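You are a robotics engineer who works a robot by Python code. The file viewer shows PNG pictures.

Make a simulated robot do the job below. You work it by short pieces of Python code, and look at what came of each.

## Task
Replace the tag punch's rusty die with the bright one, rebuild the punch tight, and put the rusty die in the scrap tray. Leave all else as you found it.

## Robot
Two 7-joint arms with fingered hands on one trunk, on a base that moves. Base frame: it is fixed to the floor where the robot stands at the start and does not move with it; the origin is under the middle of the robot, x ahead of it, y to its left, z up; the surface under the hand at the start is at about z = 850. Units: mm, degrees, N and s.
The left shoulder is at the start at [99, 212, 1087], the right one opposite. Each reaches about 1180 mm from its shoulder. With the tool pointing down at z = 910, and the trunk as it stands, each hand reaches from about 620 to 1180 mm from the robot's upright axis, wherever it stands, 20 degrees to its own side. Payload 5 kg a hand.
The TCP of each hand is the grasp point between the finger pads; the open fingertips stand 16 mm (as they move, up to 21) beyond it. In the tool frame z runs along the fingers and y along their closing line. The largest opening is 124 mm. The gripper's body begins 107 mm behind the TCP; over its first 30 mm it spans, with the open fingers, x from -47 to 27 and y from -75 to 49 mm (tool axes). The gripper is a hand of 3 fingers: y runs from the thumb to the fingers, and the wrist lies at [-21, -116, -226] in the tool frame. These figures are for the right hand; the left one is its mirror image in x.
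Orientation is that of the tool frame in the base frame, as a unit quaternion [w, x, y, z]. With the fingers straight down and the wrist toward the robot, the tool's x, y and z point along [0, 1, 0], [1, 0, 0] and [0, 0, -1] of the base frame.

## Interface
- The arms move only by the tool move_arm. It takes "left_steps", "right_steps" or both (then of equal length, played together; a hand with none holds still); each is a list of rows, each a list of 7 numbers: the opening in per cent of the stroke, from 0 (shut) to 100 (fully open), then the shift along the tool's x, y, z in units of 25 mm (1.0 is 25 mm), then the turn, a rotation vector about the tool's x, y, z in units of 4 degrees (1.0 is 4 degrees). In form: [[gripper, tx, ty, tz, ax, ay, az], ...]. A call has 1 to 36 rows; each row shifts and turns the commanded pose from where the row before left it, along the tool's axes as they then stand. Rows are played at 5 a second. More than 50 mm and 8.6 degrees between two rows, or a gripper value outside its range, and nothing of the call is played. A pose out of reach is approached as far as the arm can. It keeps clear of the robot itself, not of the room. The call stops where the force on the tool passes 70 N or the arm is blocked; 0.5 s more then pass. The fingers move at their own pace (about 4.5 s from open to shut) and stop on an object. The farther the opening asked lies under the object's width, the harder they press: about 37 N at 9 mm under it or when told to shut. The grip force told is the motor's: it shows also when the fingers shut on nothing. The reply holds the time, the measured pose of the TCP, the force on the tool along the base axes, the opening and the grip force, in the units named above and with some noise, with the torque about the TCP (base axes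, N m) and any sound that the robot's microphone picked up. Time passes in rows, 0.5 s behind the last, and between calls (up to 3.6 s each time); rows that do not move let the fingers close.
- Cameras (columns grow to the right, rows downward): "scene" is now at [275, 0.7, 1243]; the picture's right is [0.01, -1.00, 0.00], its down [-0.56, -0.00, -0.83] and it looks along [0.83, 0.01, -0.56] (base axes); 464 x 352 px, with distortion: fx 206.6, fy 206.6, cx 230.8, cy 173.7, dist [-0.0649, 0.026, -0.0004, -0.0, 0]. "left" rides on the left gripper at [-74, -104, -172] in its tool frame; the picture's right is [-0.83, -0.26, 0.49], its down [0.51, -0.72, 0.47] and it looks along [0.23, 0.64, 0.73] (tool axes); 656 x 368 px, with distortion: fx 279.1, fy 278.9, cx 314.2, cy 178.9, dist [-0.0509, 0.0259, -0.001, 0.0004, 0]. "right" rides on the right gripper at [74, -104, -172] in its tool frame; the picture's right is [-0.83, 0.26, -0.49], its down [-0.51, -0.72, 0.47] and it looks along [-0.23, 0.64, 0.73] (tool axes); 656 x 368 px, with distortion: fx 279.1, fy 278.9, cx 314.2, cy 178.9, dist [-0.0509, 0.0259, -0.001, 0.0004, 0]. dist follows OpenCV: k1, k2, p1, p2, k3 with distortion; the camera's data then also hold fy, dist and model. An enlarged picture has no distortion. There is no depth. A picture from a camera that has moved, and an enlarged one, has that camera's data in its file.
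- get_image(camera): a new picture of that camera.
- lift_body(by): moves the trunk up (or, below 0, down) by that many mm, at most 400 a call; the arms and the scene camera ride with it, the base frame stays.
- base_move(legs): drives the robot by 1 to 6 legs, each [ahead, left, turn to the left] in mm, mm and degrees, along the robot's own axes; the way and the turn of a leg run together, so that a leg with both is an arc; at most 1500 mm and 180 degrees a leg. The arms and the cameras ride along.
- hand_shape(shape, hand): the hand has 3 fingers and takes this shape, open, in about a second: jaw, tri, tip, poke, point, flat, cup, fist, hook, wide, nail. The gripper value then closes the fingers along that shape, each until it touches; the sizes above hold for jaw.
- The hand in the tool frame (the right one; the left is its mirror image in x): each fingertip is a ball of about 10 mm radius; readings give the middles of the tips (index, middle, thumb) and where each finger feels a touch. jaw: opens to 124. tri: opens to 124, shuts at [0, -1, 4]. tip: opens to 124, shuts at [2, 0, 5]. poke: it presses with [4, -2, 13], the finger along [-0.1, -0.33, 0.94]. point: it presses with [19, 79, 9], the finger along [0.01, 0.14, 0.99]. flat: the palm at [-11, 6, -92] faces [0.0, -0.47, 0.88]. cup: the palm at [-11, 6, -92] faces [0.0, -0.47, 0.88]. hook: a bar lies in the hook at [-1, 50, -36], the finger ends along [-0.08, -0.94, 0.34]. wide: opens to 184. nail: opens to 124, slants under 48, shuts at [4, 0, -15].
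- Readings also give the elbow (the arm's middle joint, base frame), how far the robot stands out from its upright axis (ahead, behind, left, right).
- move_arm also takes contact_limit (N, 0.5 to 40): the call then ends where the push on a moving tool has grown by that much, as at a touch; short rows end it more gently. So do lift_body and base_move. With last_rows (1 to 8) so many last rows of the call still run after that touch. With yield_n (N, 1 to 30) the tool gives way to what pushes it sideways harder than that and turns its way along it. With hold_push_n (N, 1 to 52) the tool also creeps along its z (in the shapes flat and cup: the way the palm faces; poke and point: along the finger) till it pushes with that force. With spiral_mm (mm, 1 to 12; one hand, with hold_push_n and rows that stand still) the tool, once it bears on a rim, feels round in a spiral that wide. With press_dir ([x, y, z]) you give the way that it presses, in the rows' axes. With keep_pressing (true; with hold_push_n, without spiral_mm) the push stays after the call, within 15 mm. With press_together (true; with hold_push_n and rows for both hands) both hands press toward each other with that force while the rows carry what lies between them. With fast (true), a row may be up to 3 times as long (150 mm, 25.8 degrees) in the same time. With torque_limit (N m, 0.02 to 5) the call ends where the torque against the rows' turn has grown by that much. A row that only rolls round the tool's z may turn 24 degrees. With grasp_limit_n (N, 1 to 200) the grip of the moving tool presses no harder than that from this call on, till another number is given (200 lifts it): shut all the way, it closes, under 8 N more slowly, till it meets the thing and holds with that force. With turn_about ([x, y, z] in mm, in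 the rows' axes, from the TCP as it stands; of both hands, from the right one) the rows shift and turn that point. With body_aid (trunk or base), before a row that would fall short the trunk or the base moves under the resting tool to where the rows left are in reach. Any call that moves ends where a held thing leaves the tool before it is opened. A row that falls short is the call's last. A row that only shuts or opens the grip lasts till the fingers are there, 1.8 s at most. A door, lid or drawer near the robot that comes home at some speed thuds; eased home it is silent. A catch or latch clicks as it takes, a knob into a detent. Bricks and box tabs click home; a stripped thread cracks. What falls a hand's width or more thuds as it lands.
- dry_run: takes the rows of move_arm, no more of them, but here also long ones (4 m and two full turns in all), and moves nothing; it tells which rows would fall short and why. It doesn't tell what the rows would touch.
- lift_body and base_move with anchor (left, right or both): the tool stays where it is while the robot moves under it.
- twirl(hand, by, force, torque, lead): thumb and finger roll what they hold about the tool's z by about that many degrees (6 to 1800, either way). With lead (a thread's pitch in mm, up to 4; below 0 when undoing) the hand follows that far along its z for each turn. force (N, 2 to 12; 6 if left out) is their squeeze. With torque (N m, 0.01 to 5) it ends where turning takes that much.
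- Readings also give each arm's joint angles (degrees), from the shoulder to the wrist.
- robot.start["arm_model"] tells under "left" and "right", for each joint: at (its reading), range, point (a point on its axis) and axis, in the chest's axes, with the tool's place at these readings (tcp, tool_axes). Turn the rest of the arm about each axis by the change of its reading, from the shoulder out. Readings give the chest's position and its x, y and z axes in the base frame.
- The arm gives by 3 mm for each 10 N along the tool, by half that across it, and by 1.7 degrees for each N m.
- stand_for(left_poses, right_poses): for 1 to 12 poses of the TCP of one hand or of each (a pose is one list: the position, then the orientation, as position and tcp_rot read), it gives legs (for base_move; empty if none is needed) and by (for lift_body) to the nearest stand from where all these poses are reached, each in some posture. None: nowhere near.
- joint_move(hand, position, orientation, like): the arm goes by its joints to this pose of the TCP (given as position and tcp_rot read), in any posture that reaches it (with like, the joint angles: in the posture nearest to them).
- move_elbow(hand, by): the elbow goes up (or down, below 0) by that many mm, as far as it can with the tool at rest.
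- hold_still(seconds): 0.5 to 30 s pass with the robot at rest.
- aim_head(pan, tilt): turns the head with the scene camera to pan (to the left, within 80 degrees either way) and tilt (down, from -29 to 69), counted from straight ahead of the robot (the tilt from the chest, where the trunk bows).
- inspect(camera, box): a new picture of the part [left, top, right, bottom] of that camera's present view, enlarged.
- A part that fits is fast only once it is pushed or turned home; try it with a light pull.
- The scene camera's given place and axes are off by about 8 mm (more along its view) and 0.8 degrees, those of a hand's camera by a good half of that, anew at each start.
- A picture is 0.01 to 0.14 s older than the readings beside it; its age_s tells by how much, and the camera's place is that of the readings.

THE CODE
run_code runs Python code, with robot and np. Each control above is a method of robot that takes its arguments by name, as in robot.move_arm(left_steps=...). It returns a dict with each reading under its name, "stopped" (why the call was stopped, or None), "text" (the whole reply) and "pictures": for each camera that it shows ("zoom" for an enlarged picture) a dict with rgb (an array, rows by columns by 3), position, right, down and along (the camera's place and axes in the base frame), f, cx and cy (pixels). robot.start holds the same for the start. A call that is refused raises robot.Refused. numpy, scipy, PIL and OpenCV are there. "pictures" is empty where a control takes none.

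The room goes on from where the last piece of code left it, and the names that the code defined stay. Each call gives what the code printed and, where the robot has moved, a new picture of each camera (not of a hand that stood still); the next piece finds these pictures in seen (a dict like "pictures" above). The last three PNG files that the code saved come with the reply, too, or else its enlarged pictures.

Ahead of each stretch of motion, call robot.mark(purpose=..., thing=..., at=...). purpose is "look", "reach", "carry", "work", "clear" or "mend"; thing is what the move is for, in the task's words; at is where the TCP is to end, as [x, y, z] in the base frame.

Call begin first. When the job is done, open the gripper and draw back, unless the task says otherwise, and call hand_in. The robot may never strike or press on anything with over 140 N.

Request:
begin()

```text
The code runs in /workdir/runs/start0.
clock: 0.0
left_position: [604.8, 297.8, 982.4]
left_tcp_rot: [0.0, 0.707, 0.707, 0.0]
left_force: [1.0, 0.0, 0.0]
left_ft_torque: [0.0, -0.01, 0.02]
left_opening: 123.3
left_grasp_force: 0.1
left_shape: jaw
left_fingertips: [[-9.2, 71.1, 3.8], [16.2, 71.1, 5.2], [0.0, -72.7, 2.6]]
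left_joint angles: [79.6, 53.5, -12.5, 134.6, 59.9, -111.7, 44.9]
left_elbow: [325.8, 590.8, 899.8]
right_position: [658.8, -218.8, 1012.9]
right_tcp_rot: [0.0, 0.707, 0.707, 0.0]
right_force: [-0.3, 0.1, 0.1]
right_ft_torque: [0.0, 0.0, 0.0]
right_opening: 123.6
right_grasp_force: 0.1
right_shape: jaw
right_fingertips: [[8.7, 71.4, 3.8], [-16.3, 71.7, 5.3], [0.1, -71.9, 1.9]]
right_joint angles: [102.7, 52.2, -39.3, 128.0, -118.2, 106.6, -124.3]
right_elbow: [392.3, -576.0, 990.0]
trunk travel left (down, up): [-276.0, 288.0]
robot x, y, heading: [0.9, -1.2, -0.2]
stands out: [754.0, 297.0, 688.0, 669.0]
chest position: [83.7, 1.2, 1098.8]
chest axes: [[0.8078, 0.0, -0.5895], [0.0, 1.0, 0.0], [0.5895, 0.0, 0.8078]]
head pan, tilt: [0.4, 33.8]
at 0 s; pictures: scene, right, left
```

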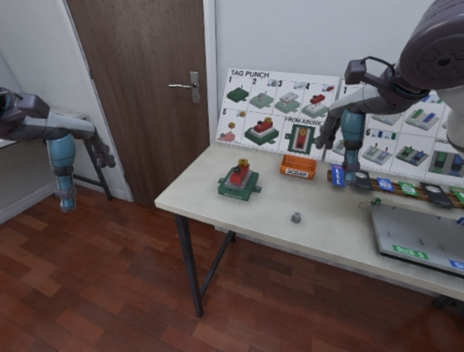

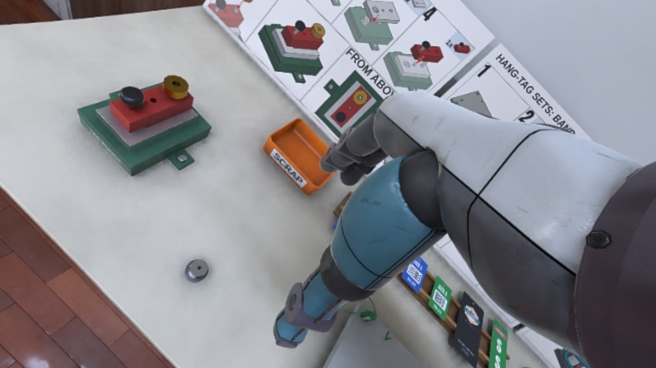

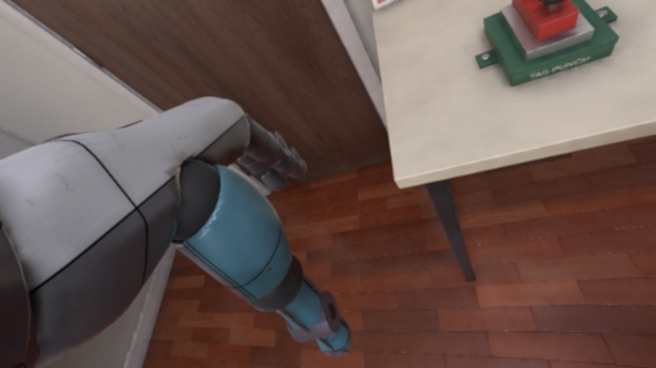

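```python
from PIL import Image
import json
print(robot.start.keys())
def sv(p,name):
    Image.fromarray(p['rgb']).save(name)
r=robot.inspect(camera='scene',box=[210,60,345,165]); p=r['pictures']['zoom']; sv(p,'a.png'); print(p['rgb'].shape, {k:v for k,v in p.items() if k!='rgb'})
r=robot.inspect(camera='scene',box=[205,145,275,205]); sv(r['pictures']['zoom'],'b.png')
r=robot.inspect(camera='right',box=[65,60,225,185]); sv(r['pictures']['zoom'],'c.png')
print(r['text'])
print(robot.start['arm_model'])
```

```text
dict_keys(['stopped', 'text', 'clock', 'left_position', 'left_tcp_rot', 'left_force', 'left_ft_torque', 'left_opening', 'left_grasp_force', 'left_shape', 'left_fingertips', 'left_joint angles', 'left_elbow', 'right_position', 'right_tcp_rot', 'right_force', 'right_ft_torque', 'right_opening', 'right_grasp_force', 'right_shape', 'right_fingertips', 'right_joint angles', 'right_elbow', 'trunk travel left (down, up)', 'robot x, y, heading', 'stands out', 'chest position', 'chest axes', 'head pan, tilt', 'pictures', 'arm_model'])
(354, 464, 3) {'position': array([2.750e+02, 7.000e-01, 1.243e+03]), 'right': array([ 0.0077, -1.    ,  0.    ]), 'down': array([-0.5562, -0.0043, -0.8311]), 'along': array([ 0.831 ,  0.0064, -0.5562]), 'f': 674.7, 'cx': 74.1, 'cy': 382.9, 'age_s': 0.029}
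2.91 times; it has an f, cx and cy of its own
{'left': {'at': [79.57, 53.46, -12.49, 134.6, 59.92, -111.75, 44.92], 'range': [[-66.0, 170.0], [-23.0, 147.0], [-147.0, 147.0], [2.0, 144.0], [-164.0, 164.0], [-115.0, 115.0], [-172.0, 172.0]], 'point': [[20.0, 127.9, 0.0], [20.0, 211.7, 0.0], [104.0, 327.0, -15.5], [312.6, 591.5, -18.2], [313.2, 516.1, 106.6], [264.1, 319.1, 327.9], [316.7, 319.1, 311.9]], 'axis': [[0.0, -1.0, 0.0], [0.1811, 0.0, 0.9835], [-0.5855, -0.8035, 0.1078], [0.7323, -0.5813, -0.3548], [0.1635, 0.6559, -0.737], [-0.205, -0.7081, -0.6757], [-0.9569, 0.0, 0.2903]], 'slides': [False, False, False, False, False, False, False], 'tcp': [490.6, 297.8, 214.0], 'tool_axes': [[0.0, 1.0, 0.0], [0.8078, 0.0, 0.5895], [0.5895, 0.0, -0.8078]]}, 'right': {'at': [102.72, 52.22, -39.25, 127.98, -118.19, 106.64, -124.27], 'range': [[-66.0, 170.0], [-23.0, 147.0], [-147.0, 147.0], [2.0, 144.0], [-164.0, 164.0], [-115.0, 115.0], [-172.0, 172.0]], 'point': [[20.0, -128.0, 0.0], [20.0, -211.7, 0.0], [105.8, -325.2, 19.4], [317.3, -575.9, 95.6], [324.6, -477.8, 203.2], [289.3, -240.0, 383.2], [341.9, -240.0, 367.2]], 'axis': [[0.0, -1.0, 0.0], [0.2202, 0.0, -0.9755], [0.5976, -0.7903, 0.1349], [-0.7363, -0.4744, 0.4825], [-0.1176, 0.7919, 0.5992], [-0.2395, 0.563, -0.791], [0.9571, -0.0001, -0.2898]], 'slides': [False, False, False, False, False, False, False], 'tcp': [515.8, -218.7, 269.4], 'tool_axes': [[0.0, 1.0, -0.0002], [0.8075, 0.0001, 0.5899], [0.5899, -0.0002, -0.8075]]}}
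at 0 s; pictures: a.png, b.png, c.png
```

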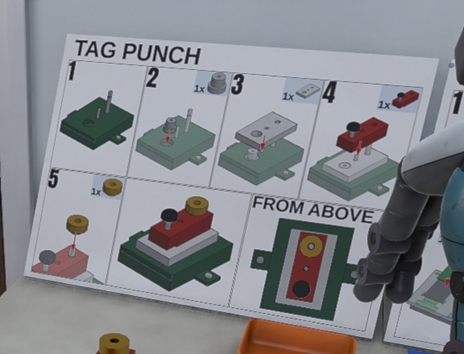

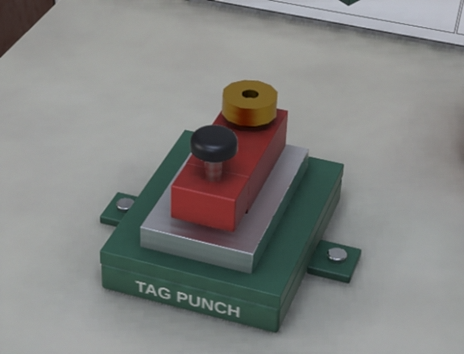

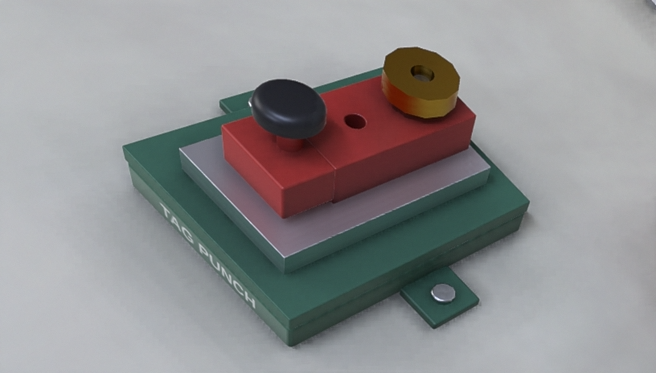

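```python
def zoom(cam,box,name=None,scale=1):
    p=robot.inspect(camera=cam,box=box)['pictures']['zoom']
    if name:
        im=Image.fromarray(p['rgb'])
        if scale!=1: im=im.resize((int(im.width*scale),int(im.height*scale)),Image.LANCZOS)
        im.save(name)
    return p
def tile(ps,name,cols=2,scale=1):
    ims=[Image.fromarray(p['rgb'] if isinstance(p,dict) else p) for p in ps]
    ims=[im.resize((int(im.width*scale),int(im.height*scale)),Image.LANCZOS) for im in ims]
    w=max(i.width for i in ims);h=max(i.height for i in ims)
    rows=(len(ims)+cols-1)//cols
    T=Image.new('RGB',(w*cols,h*rows))
    for k,i in enumerate(ims): T.paste(i,((k%cols)*w,(k//cols)*h))
    T.save(name)
tile([zoom('scene',b) for b in ([222,74,277,116],[246,74,301,116],[282,76,337,118],[214,104,269,146])],'a.png',2,1.5)
tile([zoom('right',b) for b in ([335,0,425,55],[375,25,485,95],[245,5,345,85],[305,55,405,140])],'b.png',2,1)
tile([zoom('right',[170,248,225,292]),zoom('scene',[280,205,312,229]),zoom('left',[465,0,635,100]),zoom('right',[255,105,350,200])],'c.png',2,1)
```

```text
at 0 s; pictures: a.png, b.png, c.png
```

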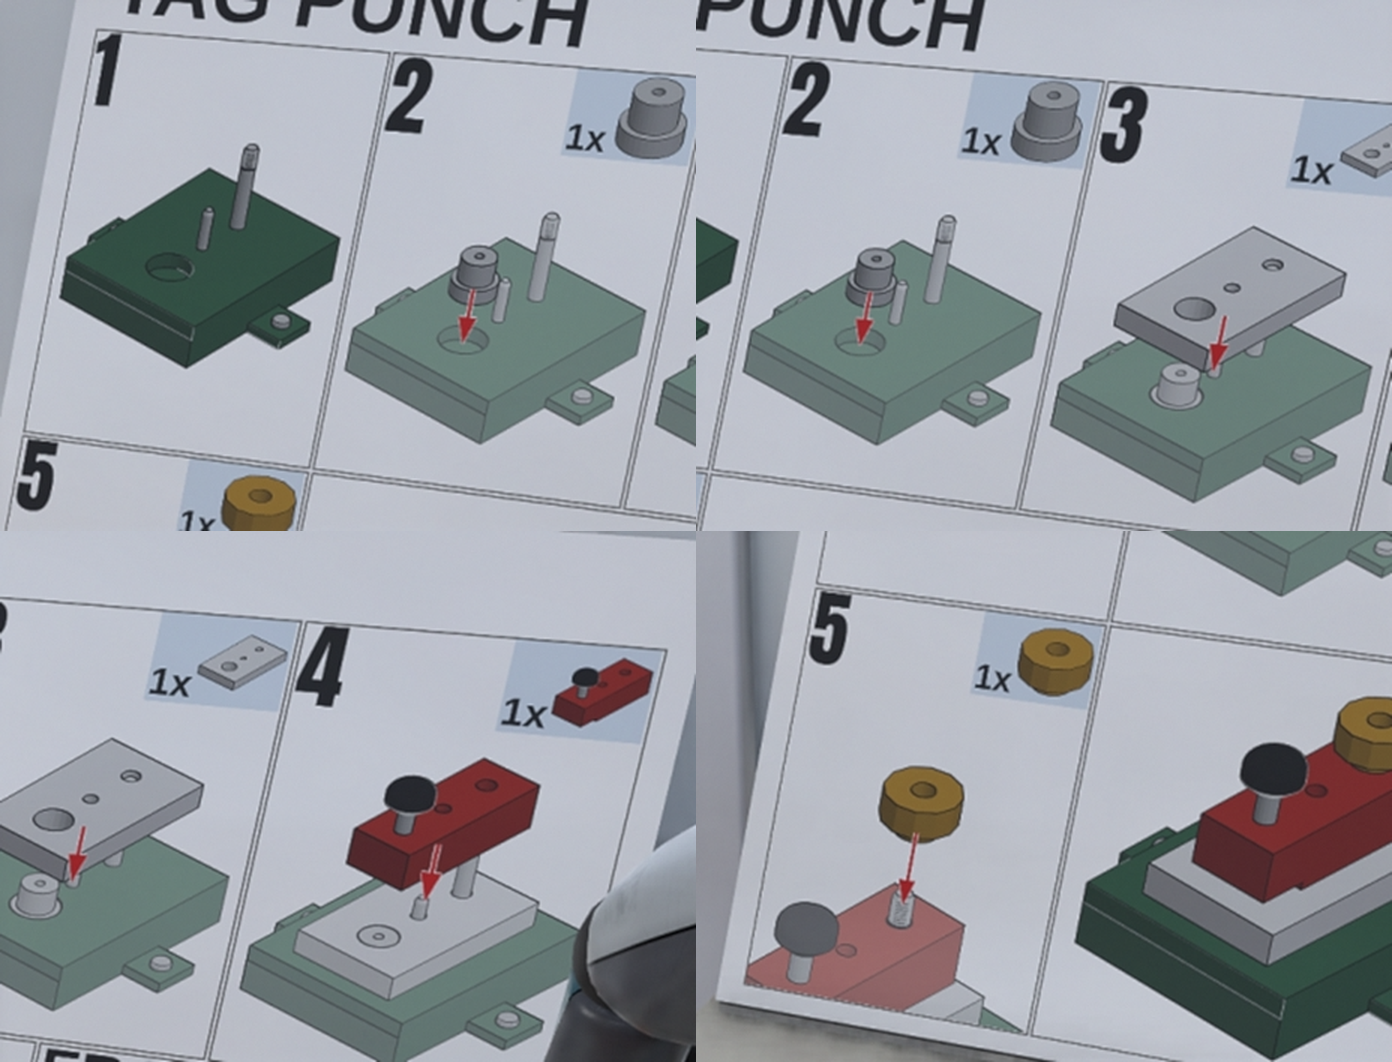

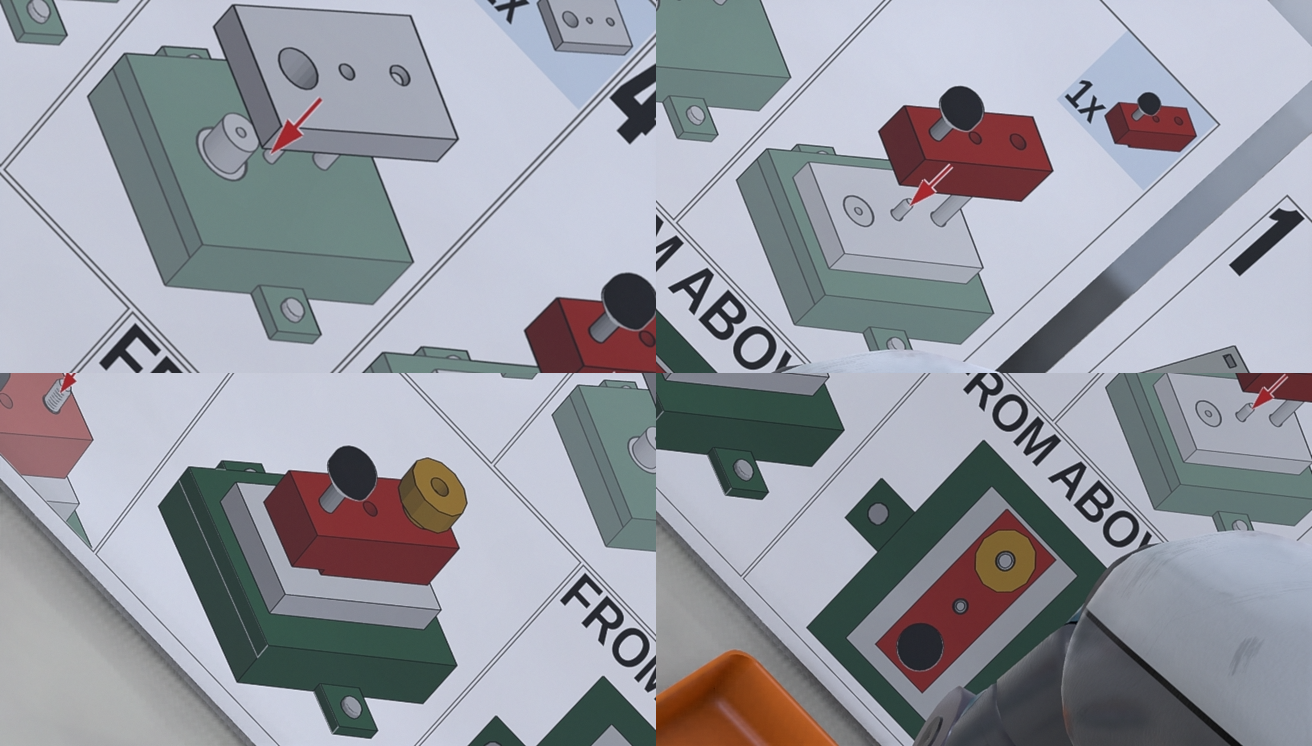

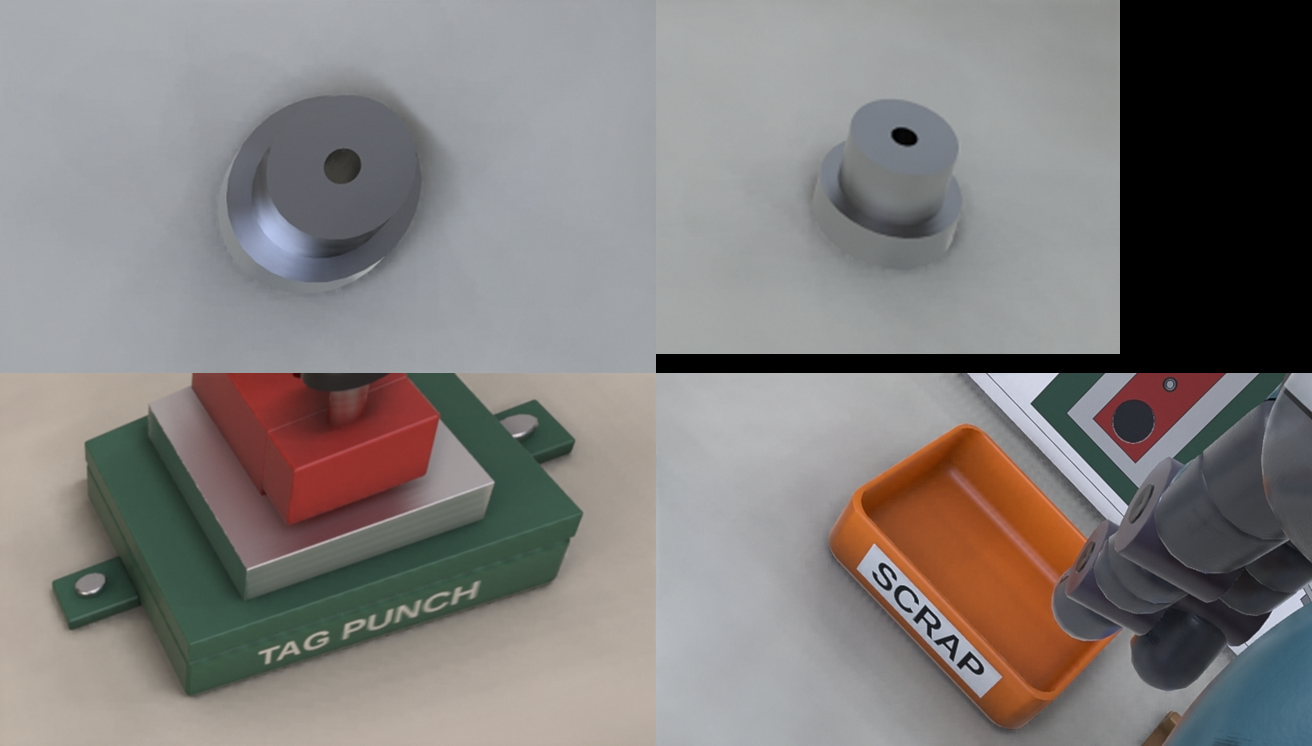

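```python
from PIL import ImageDraw
from scipy.spatial.transform import Rotation as Rot
from scipy.optimize import least_squares
np.set_printoptions(precision=2,suppress=True)
def ray(p,u,v):
    d=np.array(p['along'])+np.array(p['right'])*(u-p['cx'])/p['f']+np.array(p['down'])*(v-p['cy'])/p['f']
    return np.array(p['position'],float),d/np.linalg.norm(d)
def proj(p,X):
    d=np.array(X,float)-np.array(p['position'])
    z=d@np.array(p['along'])
    return np.stack([p['cx']+p['f']*(d@np.array(p['right']))/z,p['cy']+p['f']*(d@np.array(p['down']))/z],-1)
def atz(p,u,v,z):
    o,d=ray(p,u,v); return o+d*(z-o[2])/d[2]
def tri(obs):
    A=np.zeros((3,3));b=np.zeros(3);rs=[]
    for p,u,v in obs:
        o,d=ray(p,u,v);M=np.eye(3)-np.outer(d,d);A+=M;b+=M@o;rs.append((o,M))
    X=np.linalg.solve(A,b)
    return X,[round(float(np.linalg.norm(M@(X-o))),1) for o,M in rs]
def grid(p,name,scale=2,step=50,pts=None):
    im=Image.fromarray(p['rgb']);im=im.resize((im.width*scale,im.height*scale),Image.BICUBIC)
    d=ImageDraw.Draw(im)
    H,W=p['rgb'].shape[:2]
    if step:
      for u in range(0,W,step):
        for v in range(0,H,step):
            x,y=(u+.5)*scale,(v+.5)*scale
            d.line([x-3,y,x+3,y],fill=(0,255,255));d.line([x,y-3,x,y+3],fill=(0,255,255))
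        d.text(((u+.5)*scale+2,2),str(u),fill=(255,0,255))
      for v in range(0,H,step): d.text((2,(v+.5)*scale+2),str(v),fill=(255,0,255))
    if pts is not None:
        for X in pts:
            u,v=proj(p,X);x,y=(u+.5)*scale,(v+.5)*scale
            d.ellipse([x-1.2,y-1.2,x+1.2,y+1.2],fill=(255,255,0))
    im.save(name)
S0=zoom('scene',[210,151,272,204]);R0=zoom('right',[70,65,220,180]);L0=zoom('left',[465,0,635,100])
for p,n in((S0,'a.png'),(R0,'b.png'),(L0,'c.png')):
    grid(p,n);print({k:v for k,v in p.items() if k!='rgb'},p['rgb'].shape)
```

```text
{'position': array([ 275. ,    0.7, 1243. ]), 'right': array([ 0.01, -1.  ,  0.  ]), 'down': array([-0.56, -0.  , -0.83]), 'along': array([ 0.83,  0.01, -0.56]), 'f': 1375.2, 'cx': 163.6, 'cy': 151.8, 'age_s': 0.029} (354, 464, 3)
{'position': array([ 553.5, -145.6, 1183.8]), 'right': array([ 0.26, -0.83,  0.49]), 'down': array([-0.72, -0.51, -0.47]), 'along': array([ 0.64, -0.23, -0.73]), 'f': 882.5, 'cx': 873.9, 'cy': 368.6, 'age_s': 0.023} (373, 656, 3)
{'position': array([ 500.6,  224.8, 1155.5]), 'right': array([-0.26, -0.83, -0.49]), 'down': array([-0.72,  0.51, -0.47]), 'along': array([ 0.64,  0.23, -0.73]), 'f': 1013.1, 'cx': -542.4, 'cy': 663.4, 'age_s': 0.037} (373, 656, 3)
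at 0 s; pictures: a.png, b.png, c.png
```

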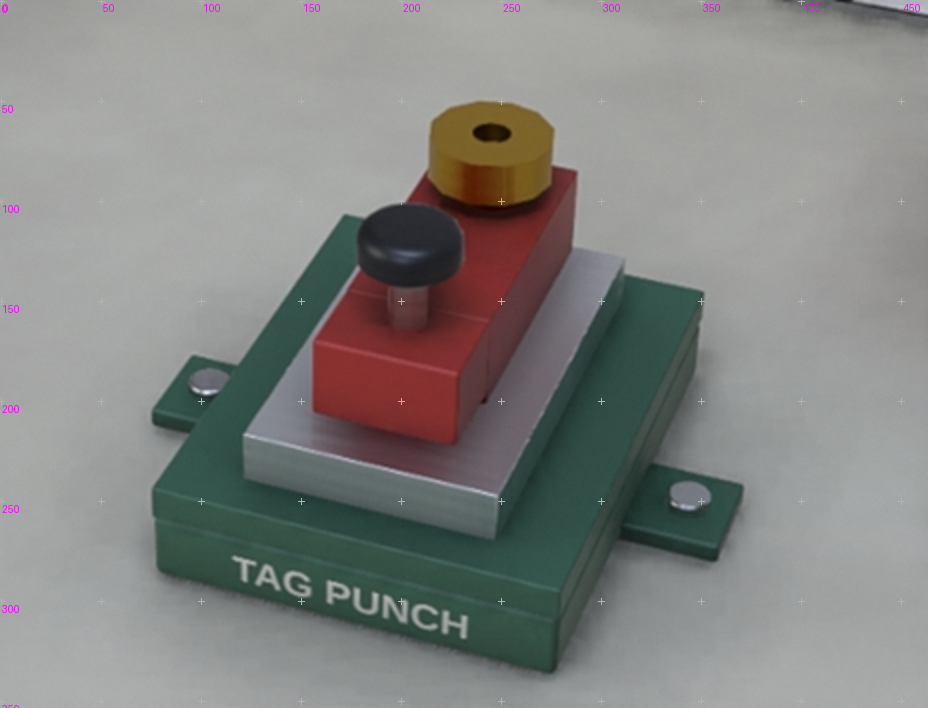

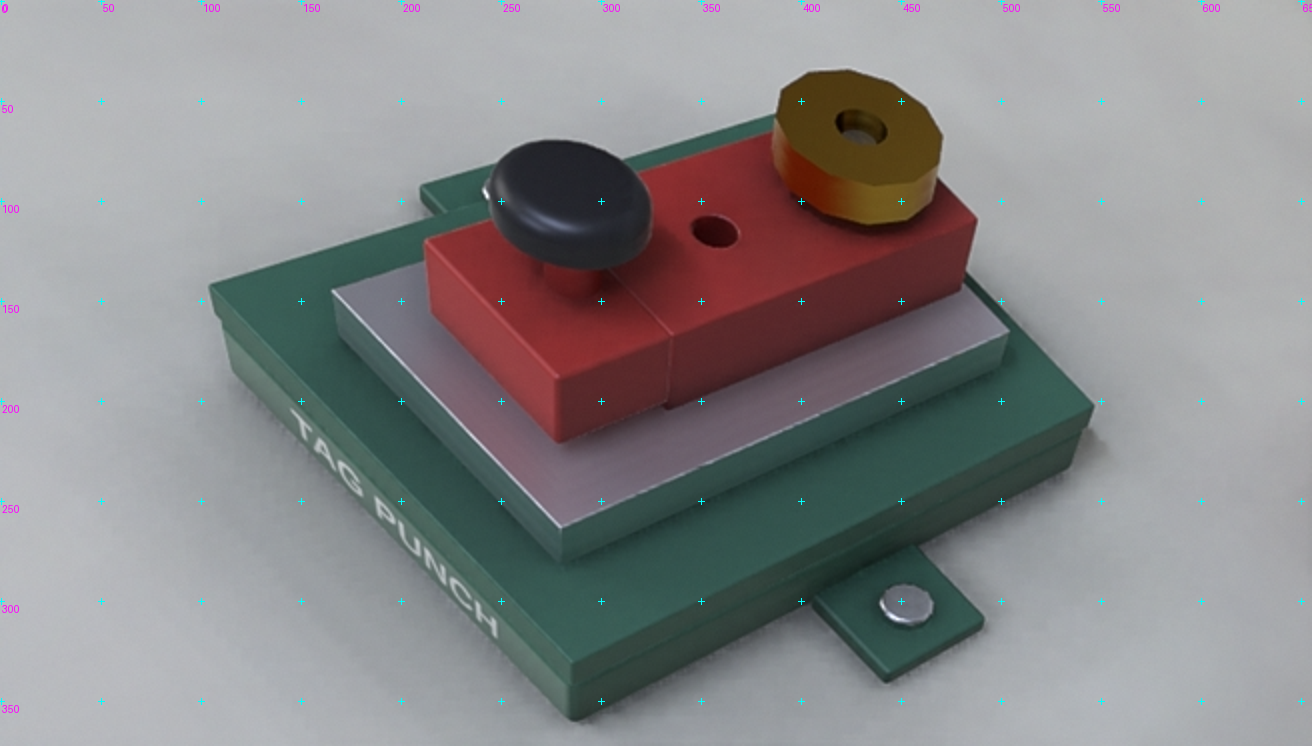

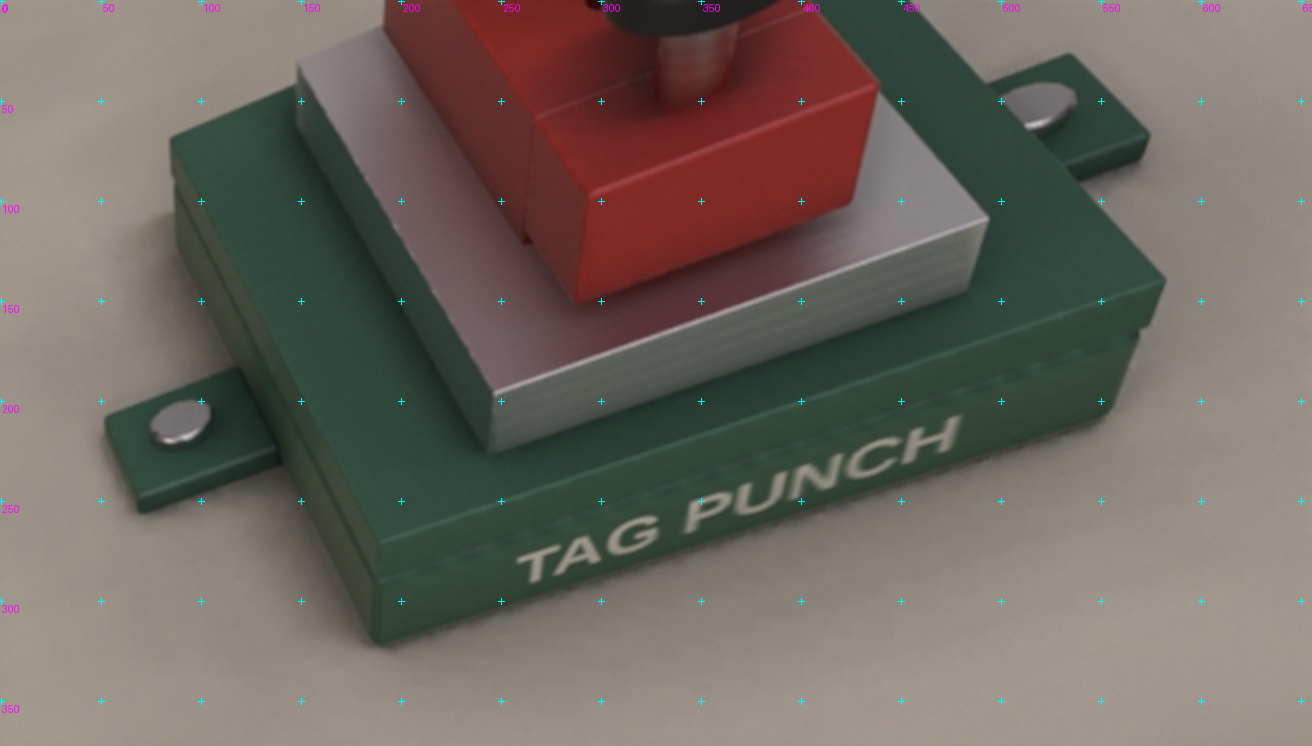

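```python
obs0={'S':dict(bFL=(153,487),bFR=(560,592),bBR=(704,292),bBL=(345,214),pFL=(244,434),pFR=(498,494),pBR=(624,259),qFL=(245,477),qFR=(496,538),rFL=(314,342),rFR=(458,374),rBR=(577,171),sFL=(314,410),sFR=(455,444),nut=(492,132),boR=(690,494),boL=(208,380),tFR=(554,672)),
'R':dict(bFL=(209,286),bFR=(572,661),bBR=(1095,405),pFL=(332,291),pFR=(562,527),pBR=(1009,331),qFR=(564,563),qFL=(339,333),rFL=(425,240),rFR=(558,377),rBR=(977,219),sFR=(560,443),uBR=(962,290),nut=(861,127),hole=(716,231),boR=(907,603),tFR=(574,720)),
'L':dict(bFL=(380,543),bFR=(1166,279),bBL=(170,139),pFL=(495,393),pFR=(989,217),pBL=(297,64),qFL=(492,454),qFR=(967,290),rFL=(590,194),rFR=(878,85),sFL=(578,303),sFR=(851,203),boL=(181,421),boR=(1040,103),tFL=(378,645))}
P0={'S':S0,'R':R0,'L':L0}
def h(x,s=2): return (x[0]/s-.5,x[1]/s-.5)
for k in sorted(set(sum([list(o) for o in obs0.values()],[]))):
    o=[(P0[c],*h(obs0[c][k])) for c in obs0 if k in obs0[c]]
    if len(o)>1: print(k,*tri(o))
names=['x','y','yaw','zb','bl','bw','pf','pb','pw','pt','rf','rb','rw','rt','gap','na','nz','ha','bob','boz','bh']
x0=[800,-10,-15,875,60,45,-45,45,27,10,-38,42,15,20,2,28,50,0,58,-18,24]
def model(m):
    M={}
    for s,sn in((1,'L'),(-1,'R')):
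        M['bF'+sn]=(-m['bl'],s*m['bw'],0);M['bB'+sn]=(m['bl'],s*m['bw'],0)
        M['tF'+sn]=(-m['bl']+.5,s*(m['bw']-.5),-m['bh'])
        M['pF'+sn]=(m['pf'],s*m['pw'],m['pt']);M['pB'+sn]=(m['pb'],s*m['pw'],m['pt'])
        M['qF'+sn]=(m['pf'],s*m['pw'],0);M['qB'+sn]=(m['pb'],s*m['pw'],0)
        M['rF'+sn]=(m['rf'],s*m['rw'],m['pt']+m['rt']);M['rB'+sn]=(m['rb'],s*m['rw'],m['pt']+m['rt'])
        M['sF'+sn]=(m['rf'],s*m['rw'],m['pt']+m['gap']);M['uB'+sn]=(m['rb'],s*m['rw'],m['pt'])
        M['bo'+sn]=(0,s*m['bob'],m['boz'])
    M['nut']=(m['na'],0,m['nz']);M['hole']=(m['ha'],0,m['pt']+m['rt'])
    Rz=Rot.from_euler('z',m['yaw'],degrees=True).as_matrix()
    return {k:Rz@np.array(v)+np.array([m['x'],m['y'],m['zb']]) for k,v in M.items()}
def corr(p,e):
    # e: 3 shift, 3 turn (deg) in the camera's own axes
    B=np.stack([p['right'],p['down'],p['along']],1).astype(float)
    q=dict(p);q['position']=np.array(p['position'])+B@e[:3]
    B2=B@Rot.from_rotvec(np.radians(e[3:])).as_matrix()
    q['right'],q['down'],q['along']=B2.T
    return q
def res(x):
    m=dict(zip(names,x));M=model(m);r=[]
    for i,c in enumerate('SRL'):
        e=x[len(names)+6*i:len(names)+6*i+6];q=corr(P0[c],e)
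        for k,uv in obs0[c].items(): r+=list((proj(q,M[k])-h(uv))/0.7)
        s=1 if c=='S' else .55
        r+=list(e[:3]/(5*s))+list(e[3:]/(.5*s))
    return np.array(r)
sol=least_squares(res,np.r_[x0,np.zeros(18)])
m=dict(zip(names,sol.x));sd=np.sqrt(np.diag(np.linalg.inv(sol.jac.T@sol.jac)))
print({k:(round(v,1),round(s,1)) for (k,v),s in zip(m.items(),sd)});E={c:sol.x[len(names)+6*i:len(names)+6*i+6] for i,c in enumerate('SRL')};print(E,np.sqrt(np.mean(sol.fun**2)))
```

```text
bBL [845.04   3.67 877.21] [9.6, 9.6]
bBR [793.48 -83.09 896.77] [3.7, 3.7]
bFL [734.99  42.88 875.37] [10.6, 4.7, 7.5]
bFR [703.93 -41.71 875.2 ] [8.8, 2.8, 7.1]
boL [794.35  36.06 863.63] [9.2, 9.2]
boR [754.72 -73.91 860.72] [9.3, 2.6, 7.6]
nut [784.12 -33.79 941.91] [5.3, 5.3]
pBR [790.38 -64.36 906.97] [4.2, 4.2]
pFL [738.37  23.47 887.45] [10.3, 4.4, 7.3]
pFR [719.1  -29.4  887.63] [9.5, 3.4, 7.3]
qFL [738.19  23.42 876.19] [10.2, 4.1, 7.5]
qFR [719.39 -29.39 875.83] [9.5, 3.3, 7.5]
rBR [791.8  -53.04 928.34] [4.8, 4.8]
rFL [742.03   8.87 909.07] [10.0, 4.1, 7.0]
rFR [731.12 -20.72 909.16] [9.7, 3.6, 7.1]
sFL [742.14  10.32 893.58] [8.7, 8.7]
sFR [731.18 -20.71 891.13] [9.8, 3.6, 7.3]
tFR [698.28 -44.74 867.09] [3.5, 3.5]
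{'x': (np.float64(774.1), np.float64(3.5)), 'y': (np.float64(-17.2), np.float64(2.1)), 'yaw': (np.float64(-19.8), np.float64(0.2)), 'zb': (np.float64(869.7), np.float64(3.6)), 'bl': (np.float64(58.2), np.float64(0.6)), 'bw': (np.float64(45.3), np.float64(0.4)), 'pf': (np.float64(-48.0), np.float64(0.5)), 'pb': (np.float64(46.5), np.float64(0.5)), 'pw': (np.float64(28.3), np.float64(0.3)), 'pt': (np.float64(12.1), np.float64(0.2)), 'rf': (np.float64(-39.7), np.float64(0.5)), 'rb': (np.float64(44.9), np.float64(0.5)), 'rw': (np.float64(15.9), np.float64(0.2)), 'rt': (np.float64(21.8), np.float64(0.3)), 'gap': (np.float64(3.6), np.float64(0.2)), 'na': (np.float64(28.7), np.float64(0.5)), 'nz': (np.float64(49.6), np.float64(0.6)), 'ha': (np.float64(0.5), np.float64(0.3)), 'bob': (np.float64(58.2), np.float64(0.6)), 'boz': (np.float64(-14.5), np.float64(0.2)), 'bh': (np.float64(23.0), np.float64(0.3))}
{'S': array([-0.66,  7.37,  3.93, -0.72, -0.34, -0.76]), 'R': array([ 1.35, -0.06, -2.66, -0.11, -0.22,  0.36]), 'L': array([-0.58, -0.93,  1.15,  0.09,  0.02, -0.22])} 0.8488383802809658
at 0 s; pictures: none, as the robot has not moved
```

```python
Sd=zoom('scene',[275,200,317,232]);Rd=zoom('right',[150,243,245,297])
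St=zoom('scene',[145,125,395,315])
grid(Sd,'a.png');grid(Rd,'b.png');grid(St,'c.png',3)
```

```text
at 0 s; pictures: a.png, b.png, c.png
```

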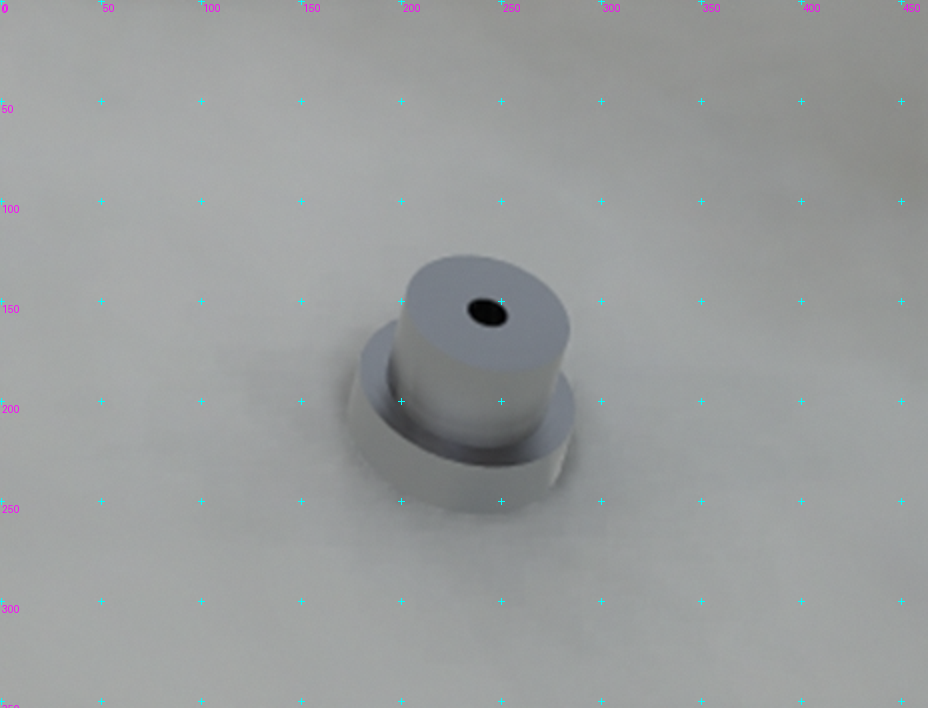

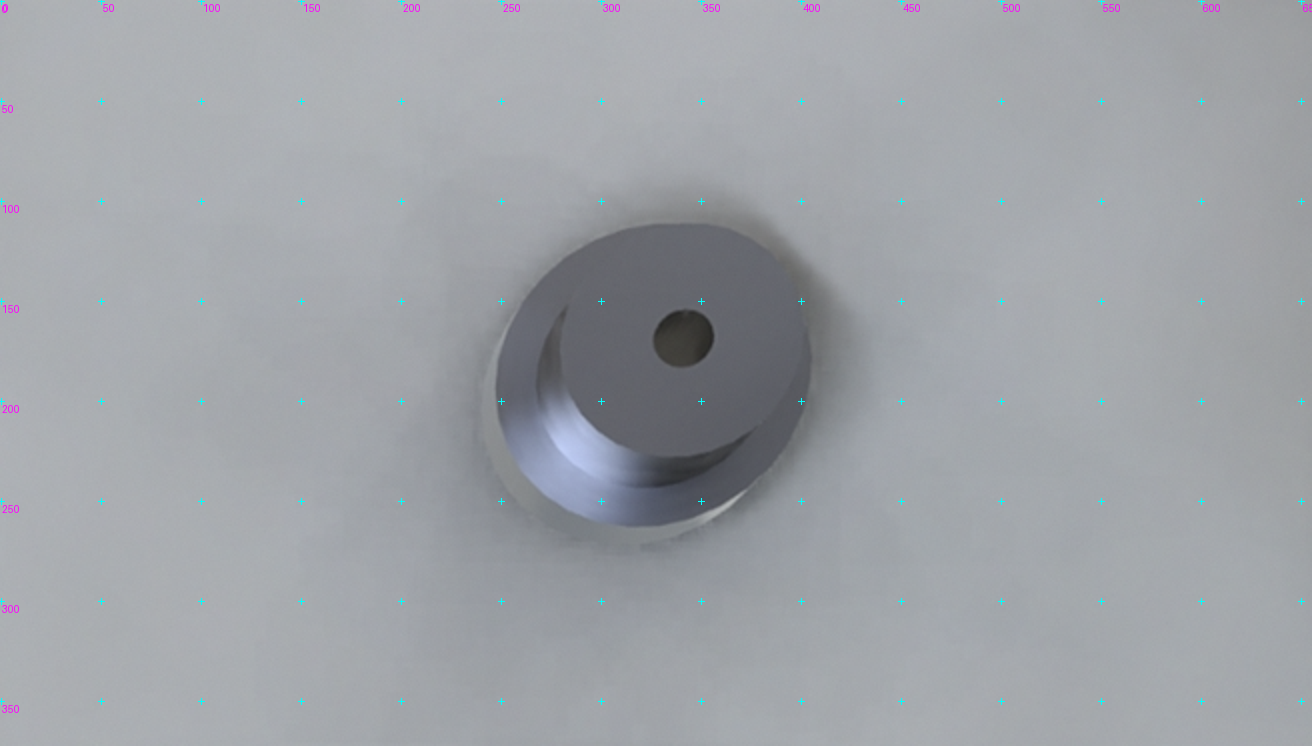

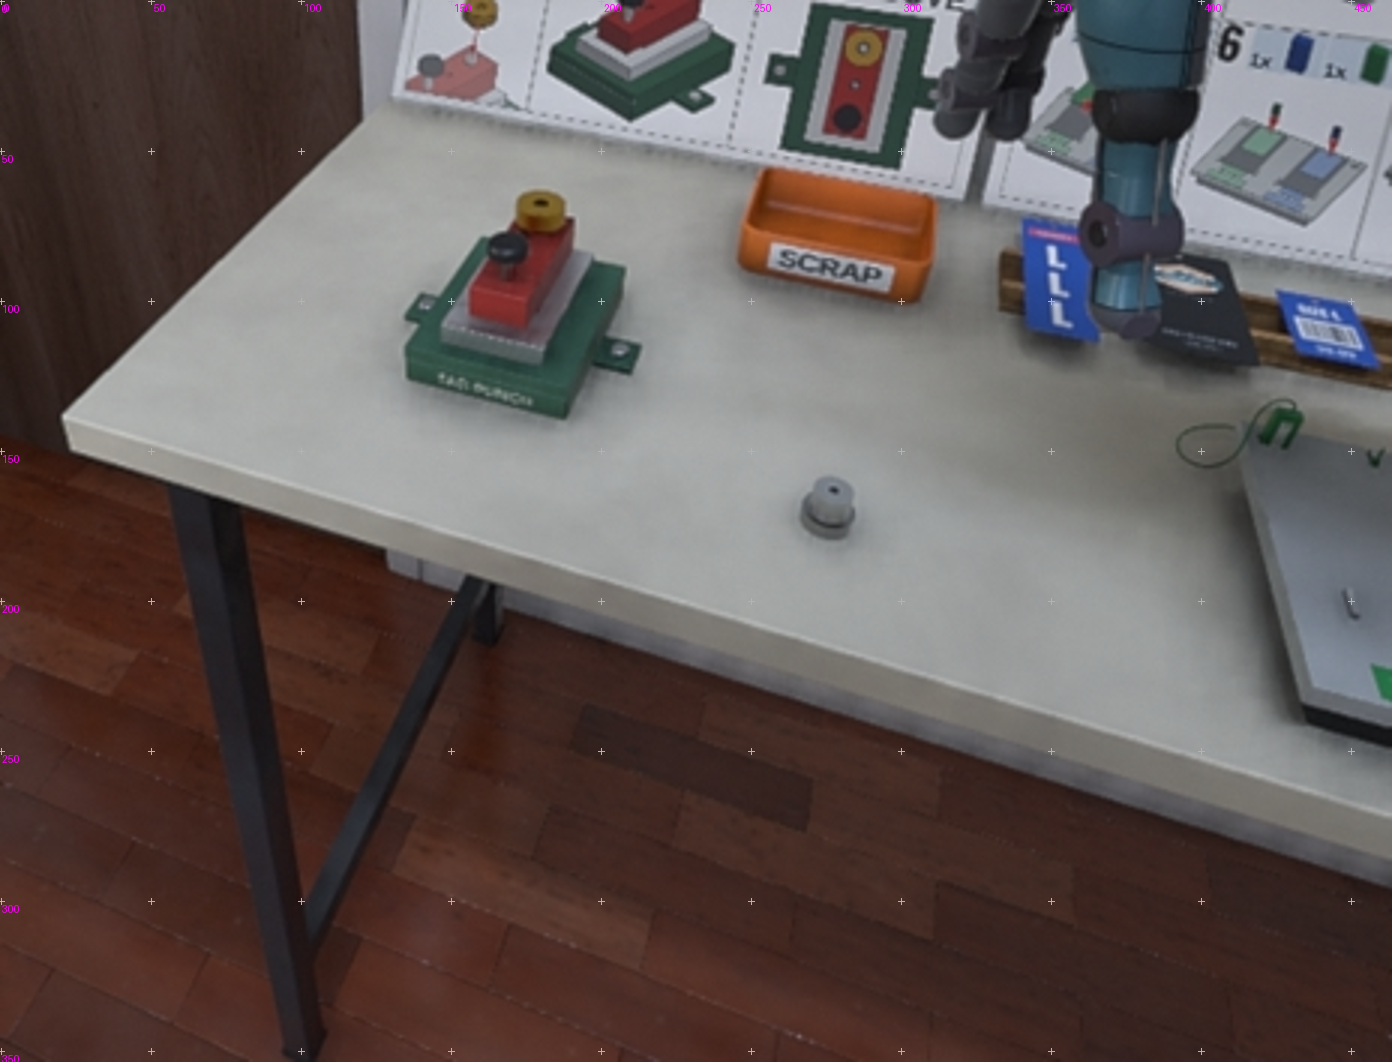

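```python
Sdc,Rdc,Stc=corr(Sd,E['S']),corr(Rd,E['R']),corr(St,E['S'])
X,e=tri([(Sdc,*h((488,312))),(Rdc,*h((684,338)))]);print('die top',X,e)
for pt in [(560,348),(672,457),(755,430),(600,425)]: print('top r',np.linalg.norm(atz(Rdc,*h(pt),X[2])-atz(Rdc,*h((684,338)),X[2])))
c=atz(Rdc,*h((684,338)),X[2])
for dz in(10,12,14):
    print(dz,[round(np.linalg.norm((atz(Rdc,*h(pt),X[2]-dz)-c)[:2]),1) for pt in [(496,385),(640,526),(812,360),(560,262)]])
c=atz(Sdc,*h((488,312)),X[2])
for dz in(10,12,14):print(dz,[round(np.linalg.norm((atz(Sdc,*h(pt),X[2]-dz)-c)[:2]),1) for pt in [(360,365),(490,466),(574,410)]])
for dz in(18,20,22):print(dz,[round(np.linalg.norm((atz(Sdc,*h(pt),X[2]-dz)-c)[:2]),1) for pt in [(348,415),(480,513),(553,488)]])
for n,pt,z in [('corner',(63,415),847),('edge',(1390,815),847),('backL',(385,108),847),('board',(965,205),847),('trayFL',(742,268),847),('trayFR',(918,303),847),('trayTopBL',(763,168),875),('trayTopBR',(938,195),875),('trayTopFL',(740,232),875),('trayTopFR',(930,266),875),('rack',(1000,308),847),('loop',(1177,445),847),('jig',(1305,720),847)]:
    print(n,atz(Stc,*h(pt,3),z))
R0c=corr(R0,E['R']);S0c=corr(S0,E['S'])
M=model(m);print(M['nut'],M['hole'])
print('nut r',[round(np.linalg.norm(atz(R0c,*h(pt),M['nut'][2])-M['nut']),1) for pt in [(783,88),(810,71),(850,70),(893,83),(926,108),(942,141),(936,170),(910,184),(868,185),(775,120)]])
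print('knob',tri([(S0c,*h((410,233))),(R0c,*h((568,186)))]))
print(atz(S0c,*h((357,245)),925),atz(S0c,*h((464,245)),925))
for z in (905,907,909,911): print(z,np.linalg.norm((atz(S0c,*h((492,206)),z)-M['nut'])[:2]))
```

```text
die top [ 639.37 -158.92  865.17] [0.2, 0.2]
top r 9.112419978947656
top r 9.137042178149546
top r 9.285558767675308
top r 8.695174921056068
10 [np.float64(12.4), np.float64(12.4), np.float64(11.7), np.float64(12.0)]
12 [np.float64(12.1), np.float64(12.0), np.float64(12.1), np.float64(12.2)]
14 [np.float64(11.9), np.float64(11.7), np.float64(12.5), np.float64(12.4)]
10 [np.float64(12.7), np.float64(14.3), np.float64(11.7)]
12 [np.float64(12.2), np.float64(12.4), np.float64(11.9)]
14 [np.float64(12.1), np.float64(10.5), np.float64(12.3)]
18 [np.float64(12.7), np.float64(14.0), np.float64(13.1)]
20 [np.float64(12.2), np.float64(12.2), np.float64(12.4)]
22 [np.float64(12.1), np.float64(10.4), np.float64(12.0)]
corner [700.86 221.3  847.  ]
edge [ 500.45 -329.28  847.  ]
backL [1064.54   86.09  847.  ]
board [ 929.82 -322.55  847.  ]
trayFL [ 848.14 -156.1   847.  ]
trayFR [ 814.08 -254.99  847.  ]
trayTopBL [ 926.45 -179.97  875.  ]
trayTopBR [ 894.5 -286.   875. ]
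trayTopFL [ 845.76 -150.45  875.  ]
trayTopFR [ 812.21 -254.84  875.  ]
rack [ 810.48 -302.41  847.  ]
loop [ 694.55 -349.13  847.  ]
jig [ 538.62 -321.26  847.  ]
[801.13 -26.94 919.3 ] [774.64 -17.39 903.58]
nut r [np.float64(13.9), np.float64(14.0), np.float64(13.8), np.float64(13.9), np.float64(13.8), np.float64(13.8), np.float64(14.6), np.float64(14.6), np.float64(14.5), np.float64(14.3)]
knob (array([749.04,  -8.14, 926.52]), [0.3, 0.3])
[746.15   2.56 925.  ] [746.85 -19.4  925.  ]
905 7.677665335717416
907 10.820299444216447
909 13.968532548831845
911 17.119275963751175
at 0 s; pictures: none, as the robot has not moved
```

```python
last=dict(robot.start)
def Rq(q): return Rot.from_quat([q[1],q[2],q[3],q[0]])
def qR(R):
    q=R.as_quat();return [q[3],q[0],q[1],q[2]]
RD=Rot.from_matrix(np.array([[0,1,0],[1,0,0],[0,0,-1.]]).T)
def Ry(yaw): return Rot.from_euler('z',yaw,degrees=True)*RD
def pose(hand): return np.array(last[hand+'_position'],float),Rq(last[hand+'_tcp_rot'])
def yawof(R):
    y=R.as_matrix()[:,1];return np.degrees(np.arctan2(y[1],y[0]))
def rows_from(p,R,seq):
    rows=[]
    for q,S,g in seq:
        t=R.inv().apply(q-p)/25;a=np.degrees((R.inv()*S).as_rotvec())/4
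        rows.append([float(g),*map(float,t),*map(float,a)]);p,R=q,S
    return rows
def plan(p0,R0_,pts,R1,g0,g1,v=32,w=7,rad=30,rot=(0,1),grip=(0,.5),nmin=2):
    # flowing path through pts with rounded corners; hand turns over the share rot of the way
    P=[np.array(p0,float)]+[np.array(x,float) for x in pts];D=[P[0]]
    for i in range(1,len(P)-1):
        a,b,c=P[i-1],P[i],P[i+1];la,lc=np.linalg.norm(a-b),np.linalg.norm(c-b)
        r=min(rad,la*(.9 if i==1 else .5),lc*(.9 if i==len(P)-2 else .5))
        s,e=b+(a-b)/la*r,b+(c-b)/lc*r
        D+=[(1-t)**2*s+2*t*(1-t)*b+t*t*e for t in np.linspace(0,1,12)]
    D.append(P[-1]);D=np.array(D);L=np.r_[0,np.cumsum(np.linalg.norm(np.diff(D,axis=0),axis=1)+1e-9)]
    rv=(R0_.inv()*R1).as_rotvec();ang=np.degrees(np.linalg.norm(rv))
    n=int(max(nmin,np.ceil(1.3*L[-1]/v),np.ceil(1.3*ang/w/(rot[1]-rot[0]))))
    seq=[]
    for t in np.arange(1,n+1)/n:
        s=t-0.3*np.sin(2*np.pi*t)/(2*np.pi)
        q=np.array([np.interp(s*L[-1],L,D[:,k]) for k in range(3)])
        f=np.clip((s-rot[0])/(rot[1]-rot[0]),0,1);fg=np.clip((s-grip[0])/(grip[1]-grip[0]),0,1)
        seq.append((q,R0_*Rot.from_rotvec(rv*f),g1 if fg>0 else g0))
    return seq
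pc=lambda mm:mm/1.24
def show(r,hand):
    global last
    last={**last,**{k:v for k,v in r.items() if k!='pictures'}}
    p,R=pose(hand)
    print(hand,'t',r.get('clock'),'stop:',r['stopped'],'| pos',p,'yaw %.1f'%yawof(R),'z-axis',np.round(R.as_matrix()[:,2]*57.3,1)[:2],'F',r[hand+'_force'],'T',r[hand+'_ft_torque'],'open',r[hand+'_opening'],'grip',r[hand+'_grasp_force'],'tips',r[hand+'_fingertips'])
    ex={k:v for k,v in r.items() if k not in robot.start}
    if ex: print('   ',ex)
A=np.array([np.cos(np.radians(-19.8)),np.sin(np.radians(-19.8)),0]);B=np.array([-A[1],A[0],0]);Z=np.array([0,0,1.])
O=np.array([m['x'],m['y'],0])
def W(a,b,z): return O+a*A+b*B+z*Z
for yaw in(-50,-80,-110,-140):
    p,R=pose('left');rows=rows_from(p,R,plan(p,R,[W(28.7,0,985),W(28.7,0,921)],Ry(yaw),100,40))
    print(yaw,len(rows),robot.dry_run(left_steps=rows)['text'])
for tgt in (W(0,0,880),W(30,-255,865),W(-79,-179,865)):
    p,R=pose('right');rows=rows_from(p,R,plan(p,R,[tgt+Z*100,tgt],Ry(70.2),100,40))
    print(tgt,len(rows),robot.dry_run(right_steps=rows)['text'])
```

```text
-50 18 every row is in reach
left fingertips at the last pose, as now bent (base frame): [[840.0, -87.0, 917.0], [859.0, -71.0, 916.0], [755.0, 28.0, 919.0]]
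-80 18 every row is in reach
left fingertips at the last pose, as now bent (base frame): [[805.0, -98.0, 917.0], [829.0, -94.0, 916.0], [789.0, 44.0, 919.0]]
-110 21 every row is in reach
left fingertips at the last pose, as now bent (base frame): [[768.0, -90.0, 917.0], [792.0, -99.0, 916.0], [826.0, 41.0, 919.0]]
-140 27 every row is in reach
left fingertips at the last pose, as now bent (base frame): [[742.0, -66.0, 917.0], [758.0, -85.0, 916.0], [857.0, 19.0, 919.0]]
[774.13 -17.21 880.  ] 14 right hand would fall short: row 11, 12, 13, 14 (row 11: joint 7 at its end (1 is at the shoulder); short by 17.0 mm and 4.0 degrees; another posture of the arm reaches the last pose; with body_aid the robot looks for a place from which the rows are in reach)
right fingertips at the last pose, as now bent (base frame): [[789.0, 53.0, 876.0], [813.0, 45.0, 875.0], [749.0, -85.0, 878.0]]
[ 715.97 -267.29  865.  ] 14 right hand would fall short: row 8, 9, 10, 11, 12, 13, 14 (row 8: joint 7 at its end (1 is at the shoulder); short by 7.0 mm and 3.0 degrees; another posture of the arm reaches the last pose; with body_aid the robot looks for a place from which the rows are in reach)
right fingertips at the last pose, as now bent (base frame): [[731.0, -197.0, 861.0], [755.0, -205.0, 860.0], [691.0, -335.0, 863.0]]
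[ 639.16 -158.86  865.  ] 14 right hand would fall short: row 11, 12, 13, 14 (row 11: joint 7 at its end (1 is at the shoulder); short by 12.0 mm and 5.0 degrees; another posture of the arm reaches the last pose; with body_aid the robot looks for a place from which the rows are in reach)
right fingertips at the last pose, as now bent (base frame): [[654.0, -89.0, 860.0], [678.0, -96.0, 859.0], [614.0, -227.0, 862.0]]
at 0 s; pictures: scene
```

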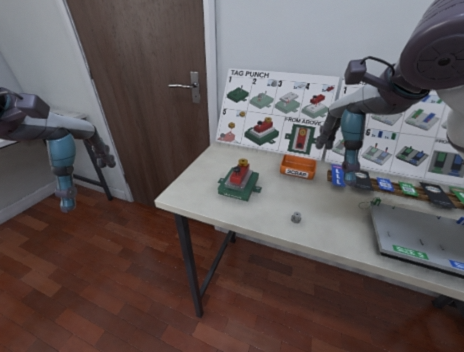

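```python
for tgt in (W(28.7,0,921),W(-27,0,885),W(-79,-179,865)):
  for yaw in (35,50,60,-40):
    p,R=pose('right');rows=rows_from(p,R,plan(p,R,[tgt+Z*80,tgt],Ry(yaw),100,40))
    print(tgt,yaw,robot.dry_run(right_steps=rows)['text'].split('\n')[0][:130])
```

```text
[801.13 -26.93 921.  ] 35 every row is in reach
[801.13 -26.93 921.  ] 50 every row is in reach
[801.13 -26.93 921.  ] 60 right hand would fall short: row 11, 12, 13 (row 11: joint 7 at its end (1 is at the shoulder); short by 5.0 mm and 1.0 degrees; a
[801.13 -26.93 921.  ] -40 every row is in reach
[748.72  -8.06 885.  ] 35 every row is in reach
[748.72  -8.06 885.  ] 50 every row is in reach
[748.72  -8.06 885.  ] 60 every row is in reach
[748.72  -8.06 885.  ] -40 every row is in reach
[ 639.16 -158.86  865.  ] 35 every row is in reach
[ 639.16 -158.86  865.  ] 50 every row is in reach
[ 639.16 -158.86  865.  ] 60 right hand would fall short: row 11 (row 11: joint 7 at its end (1 is at the shoulder); short by 10.0 mm and 3.0 degrees; another 
[ 639.16 -158.86  865.  ] -40 every row is in reach
at 0 s; pictures: scene
```

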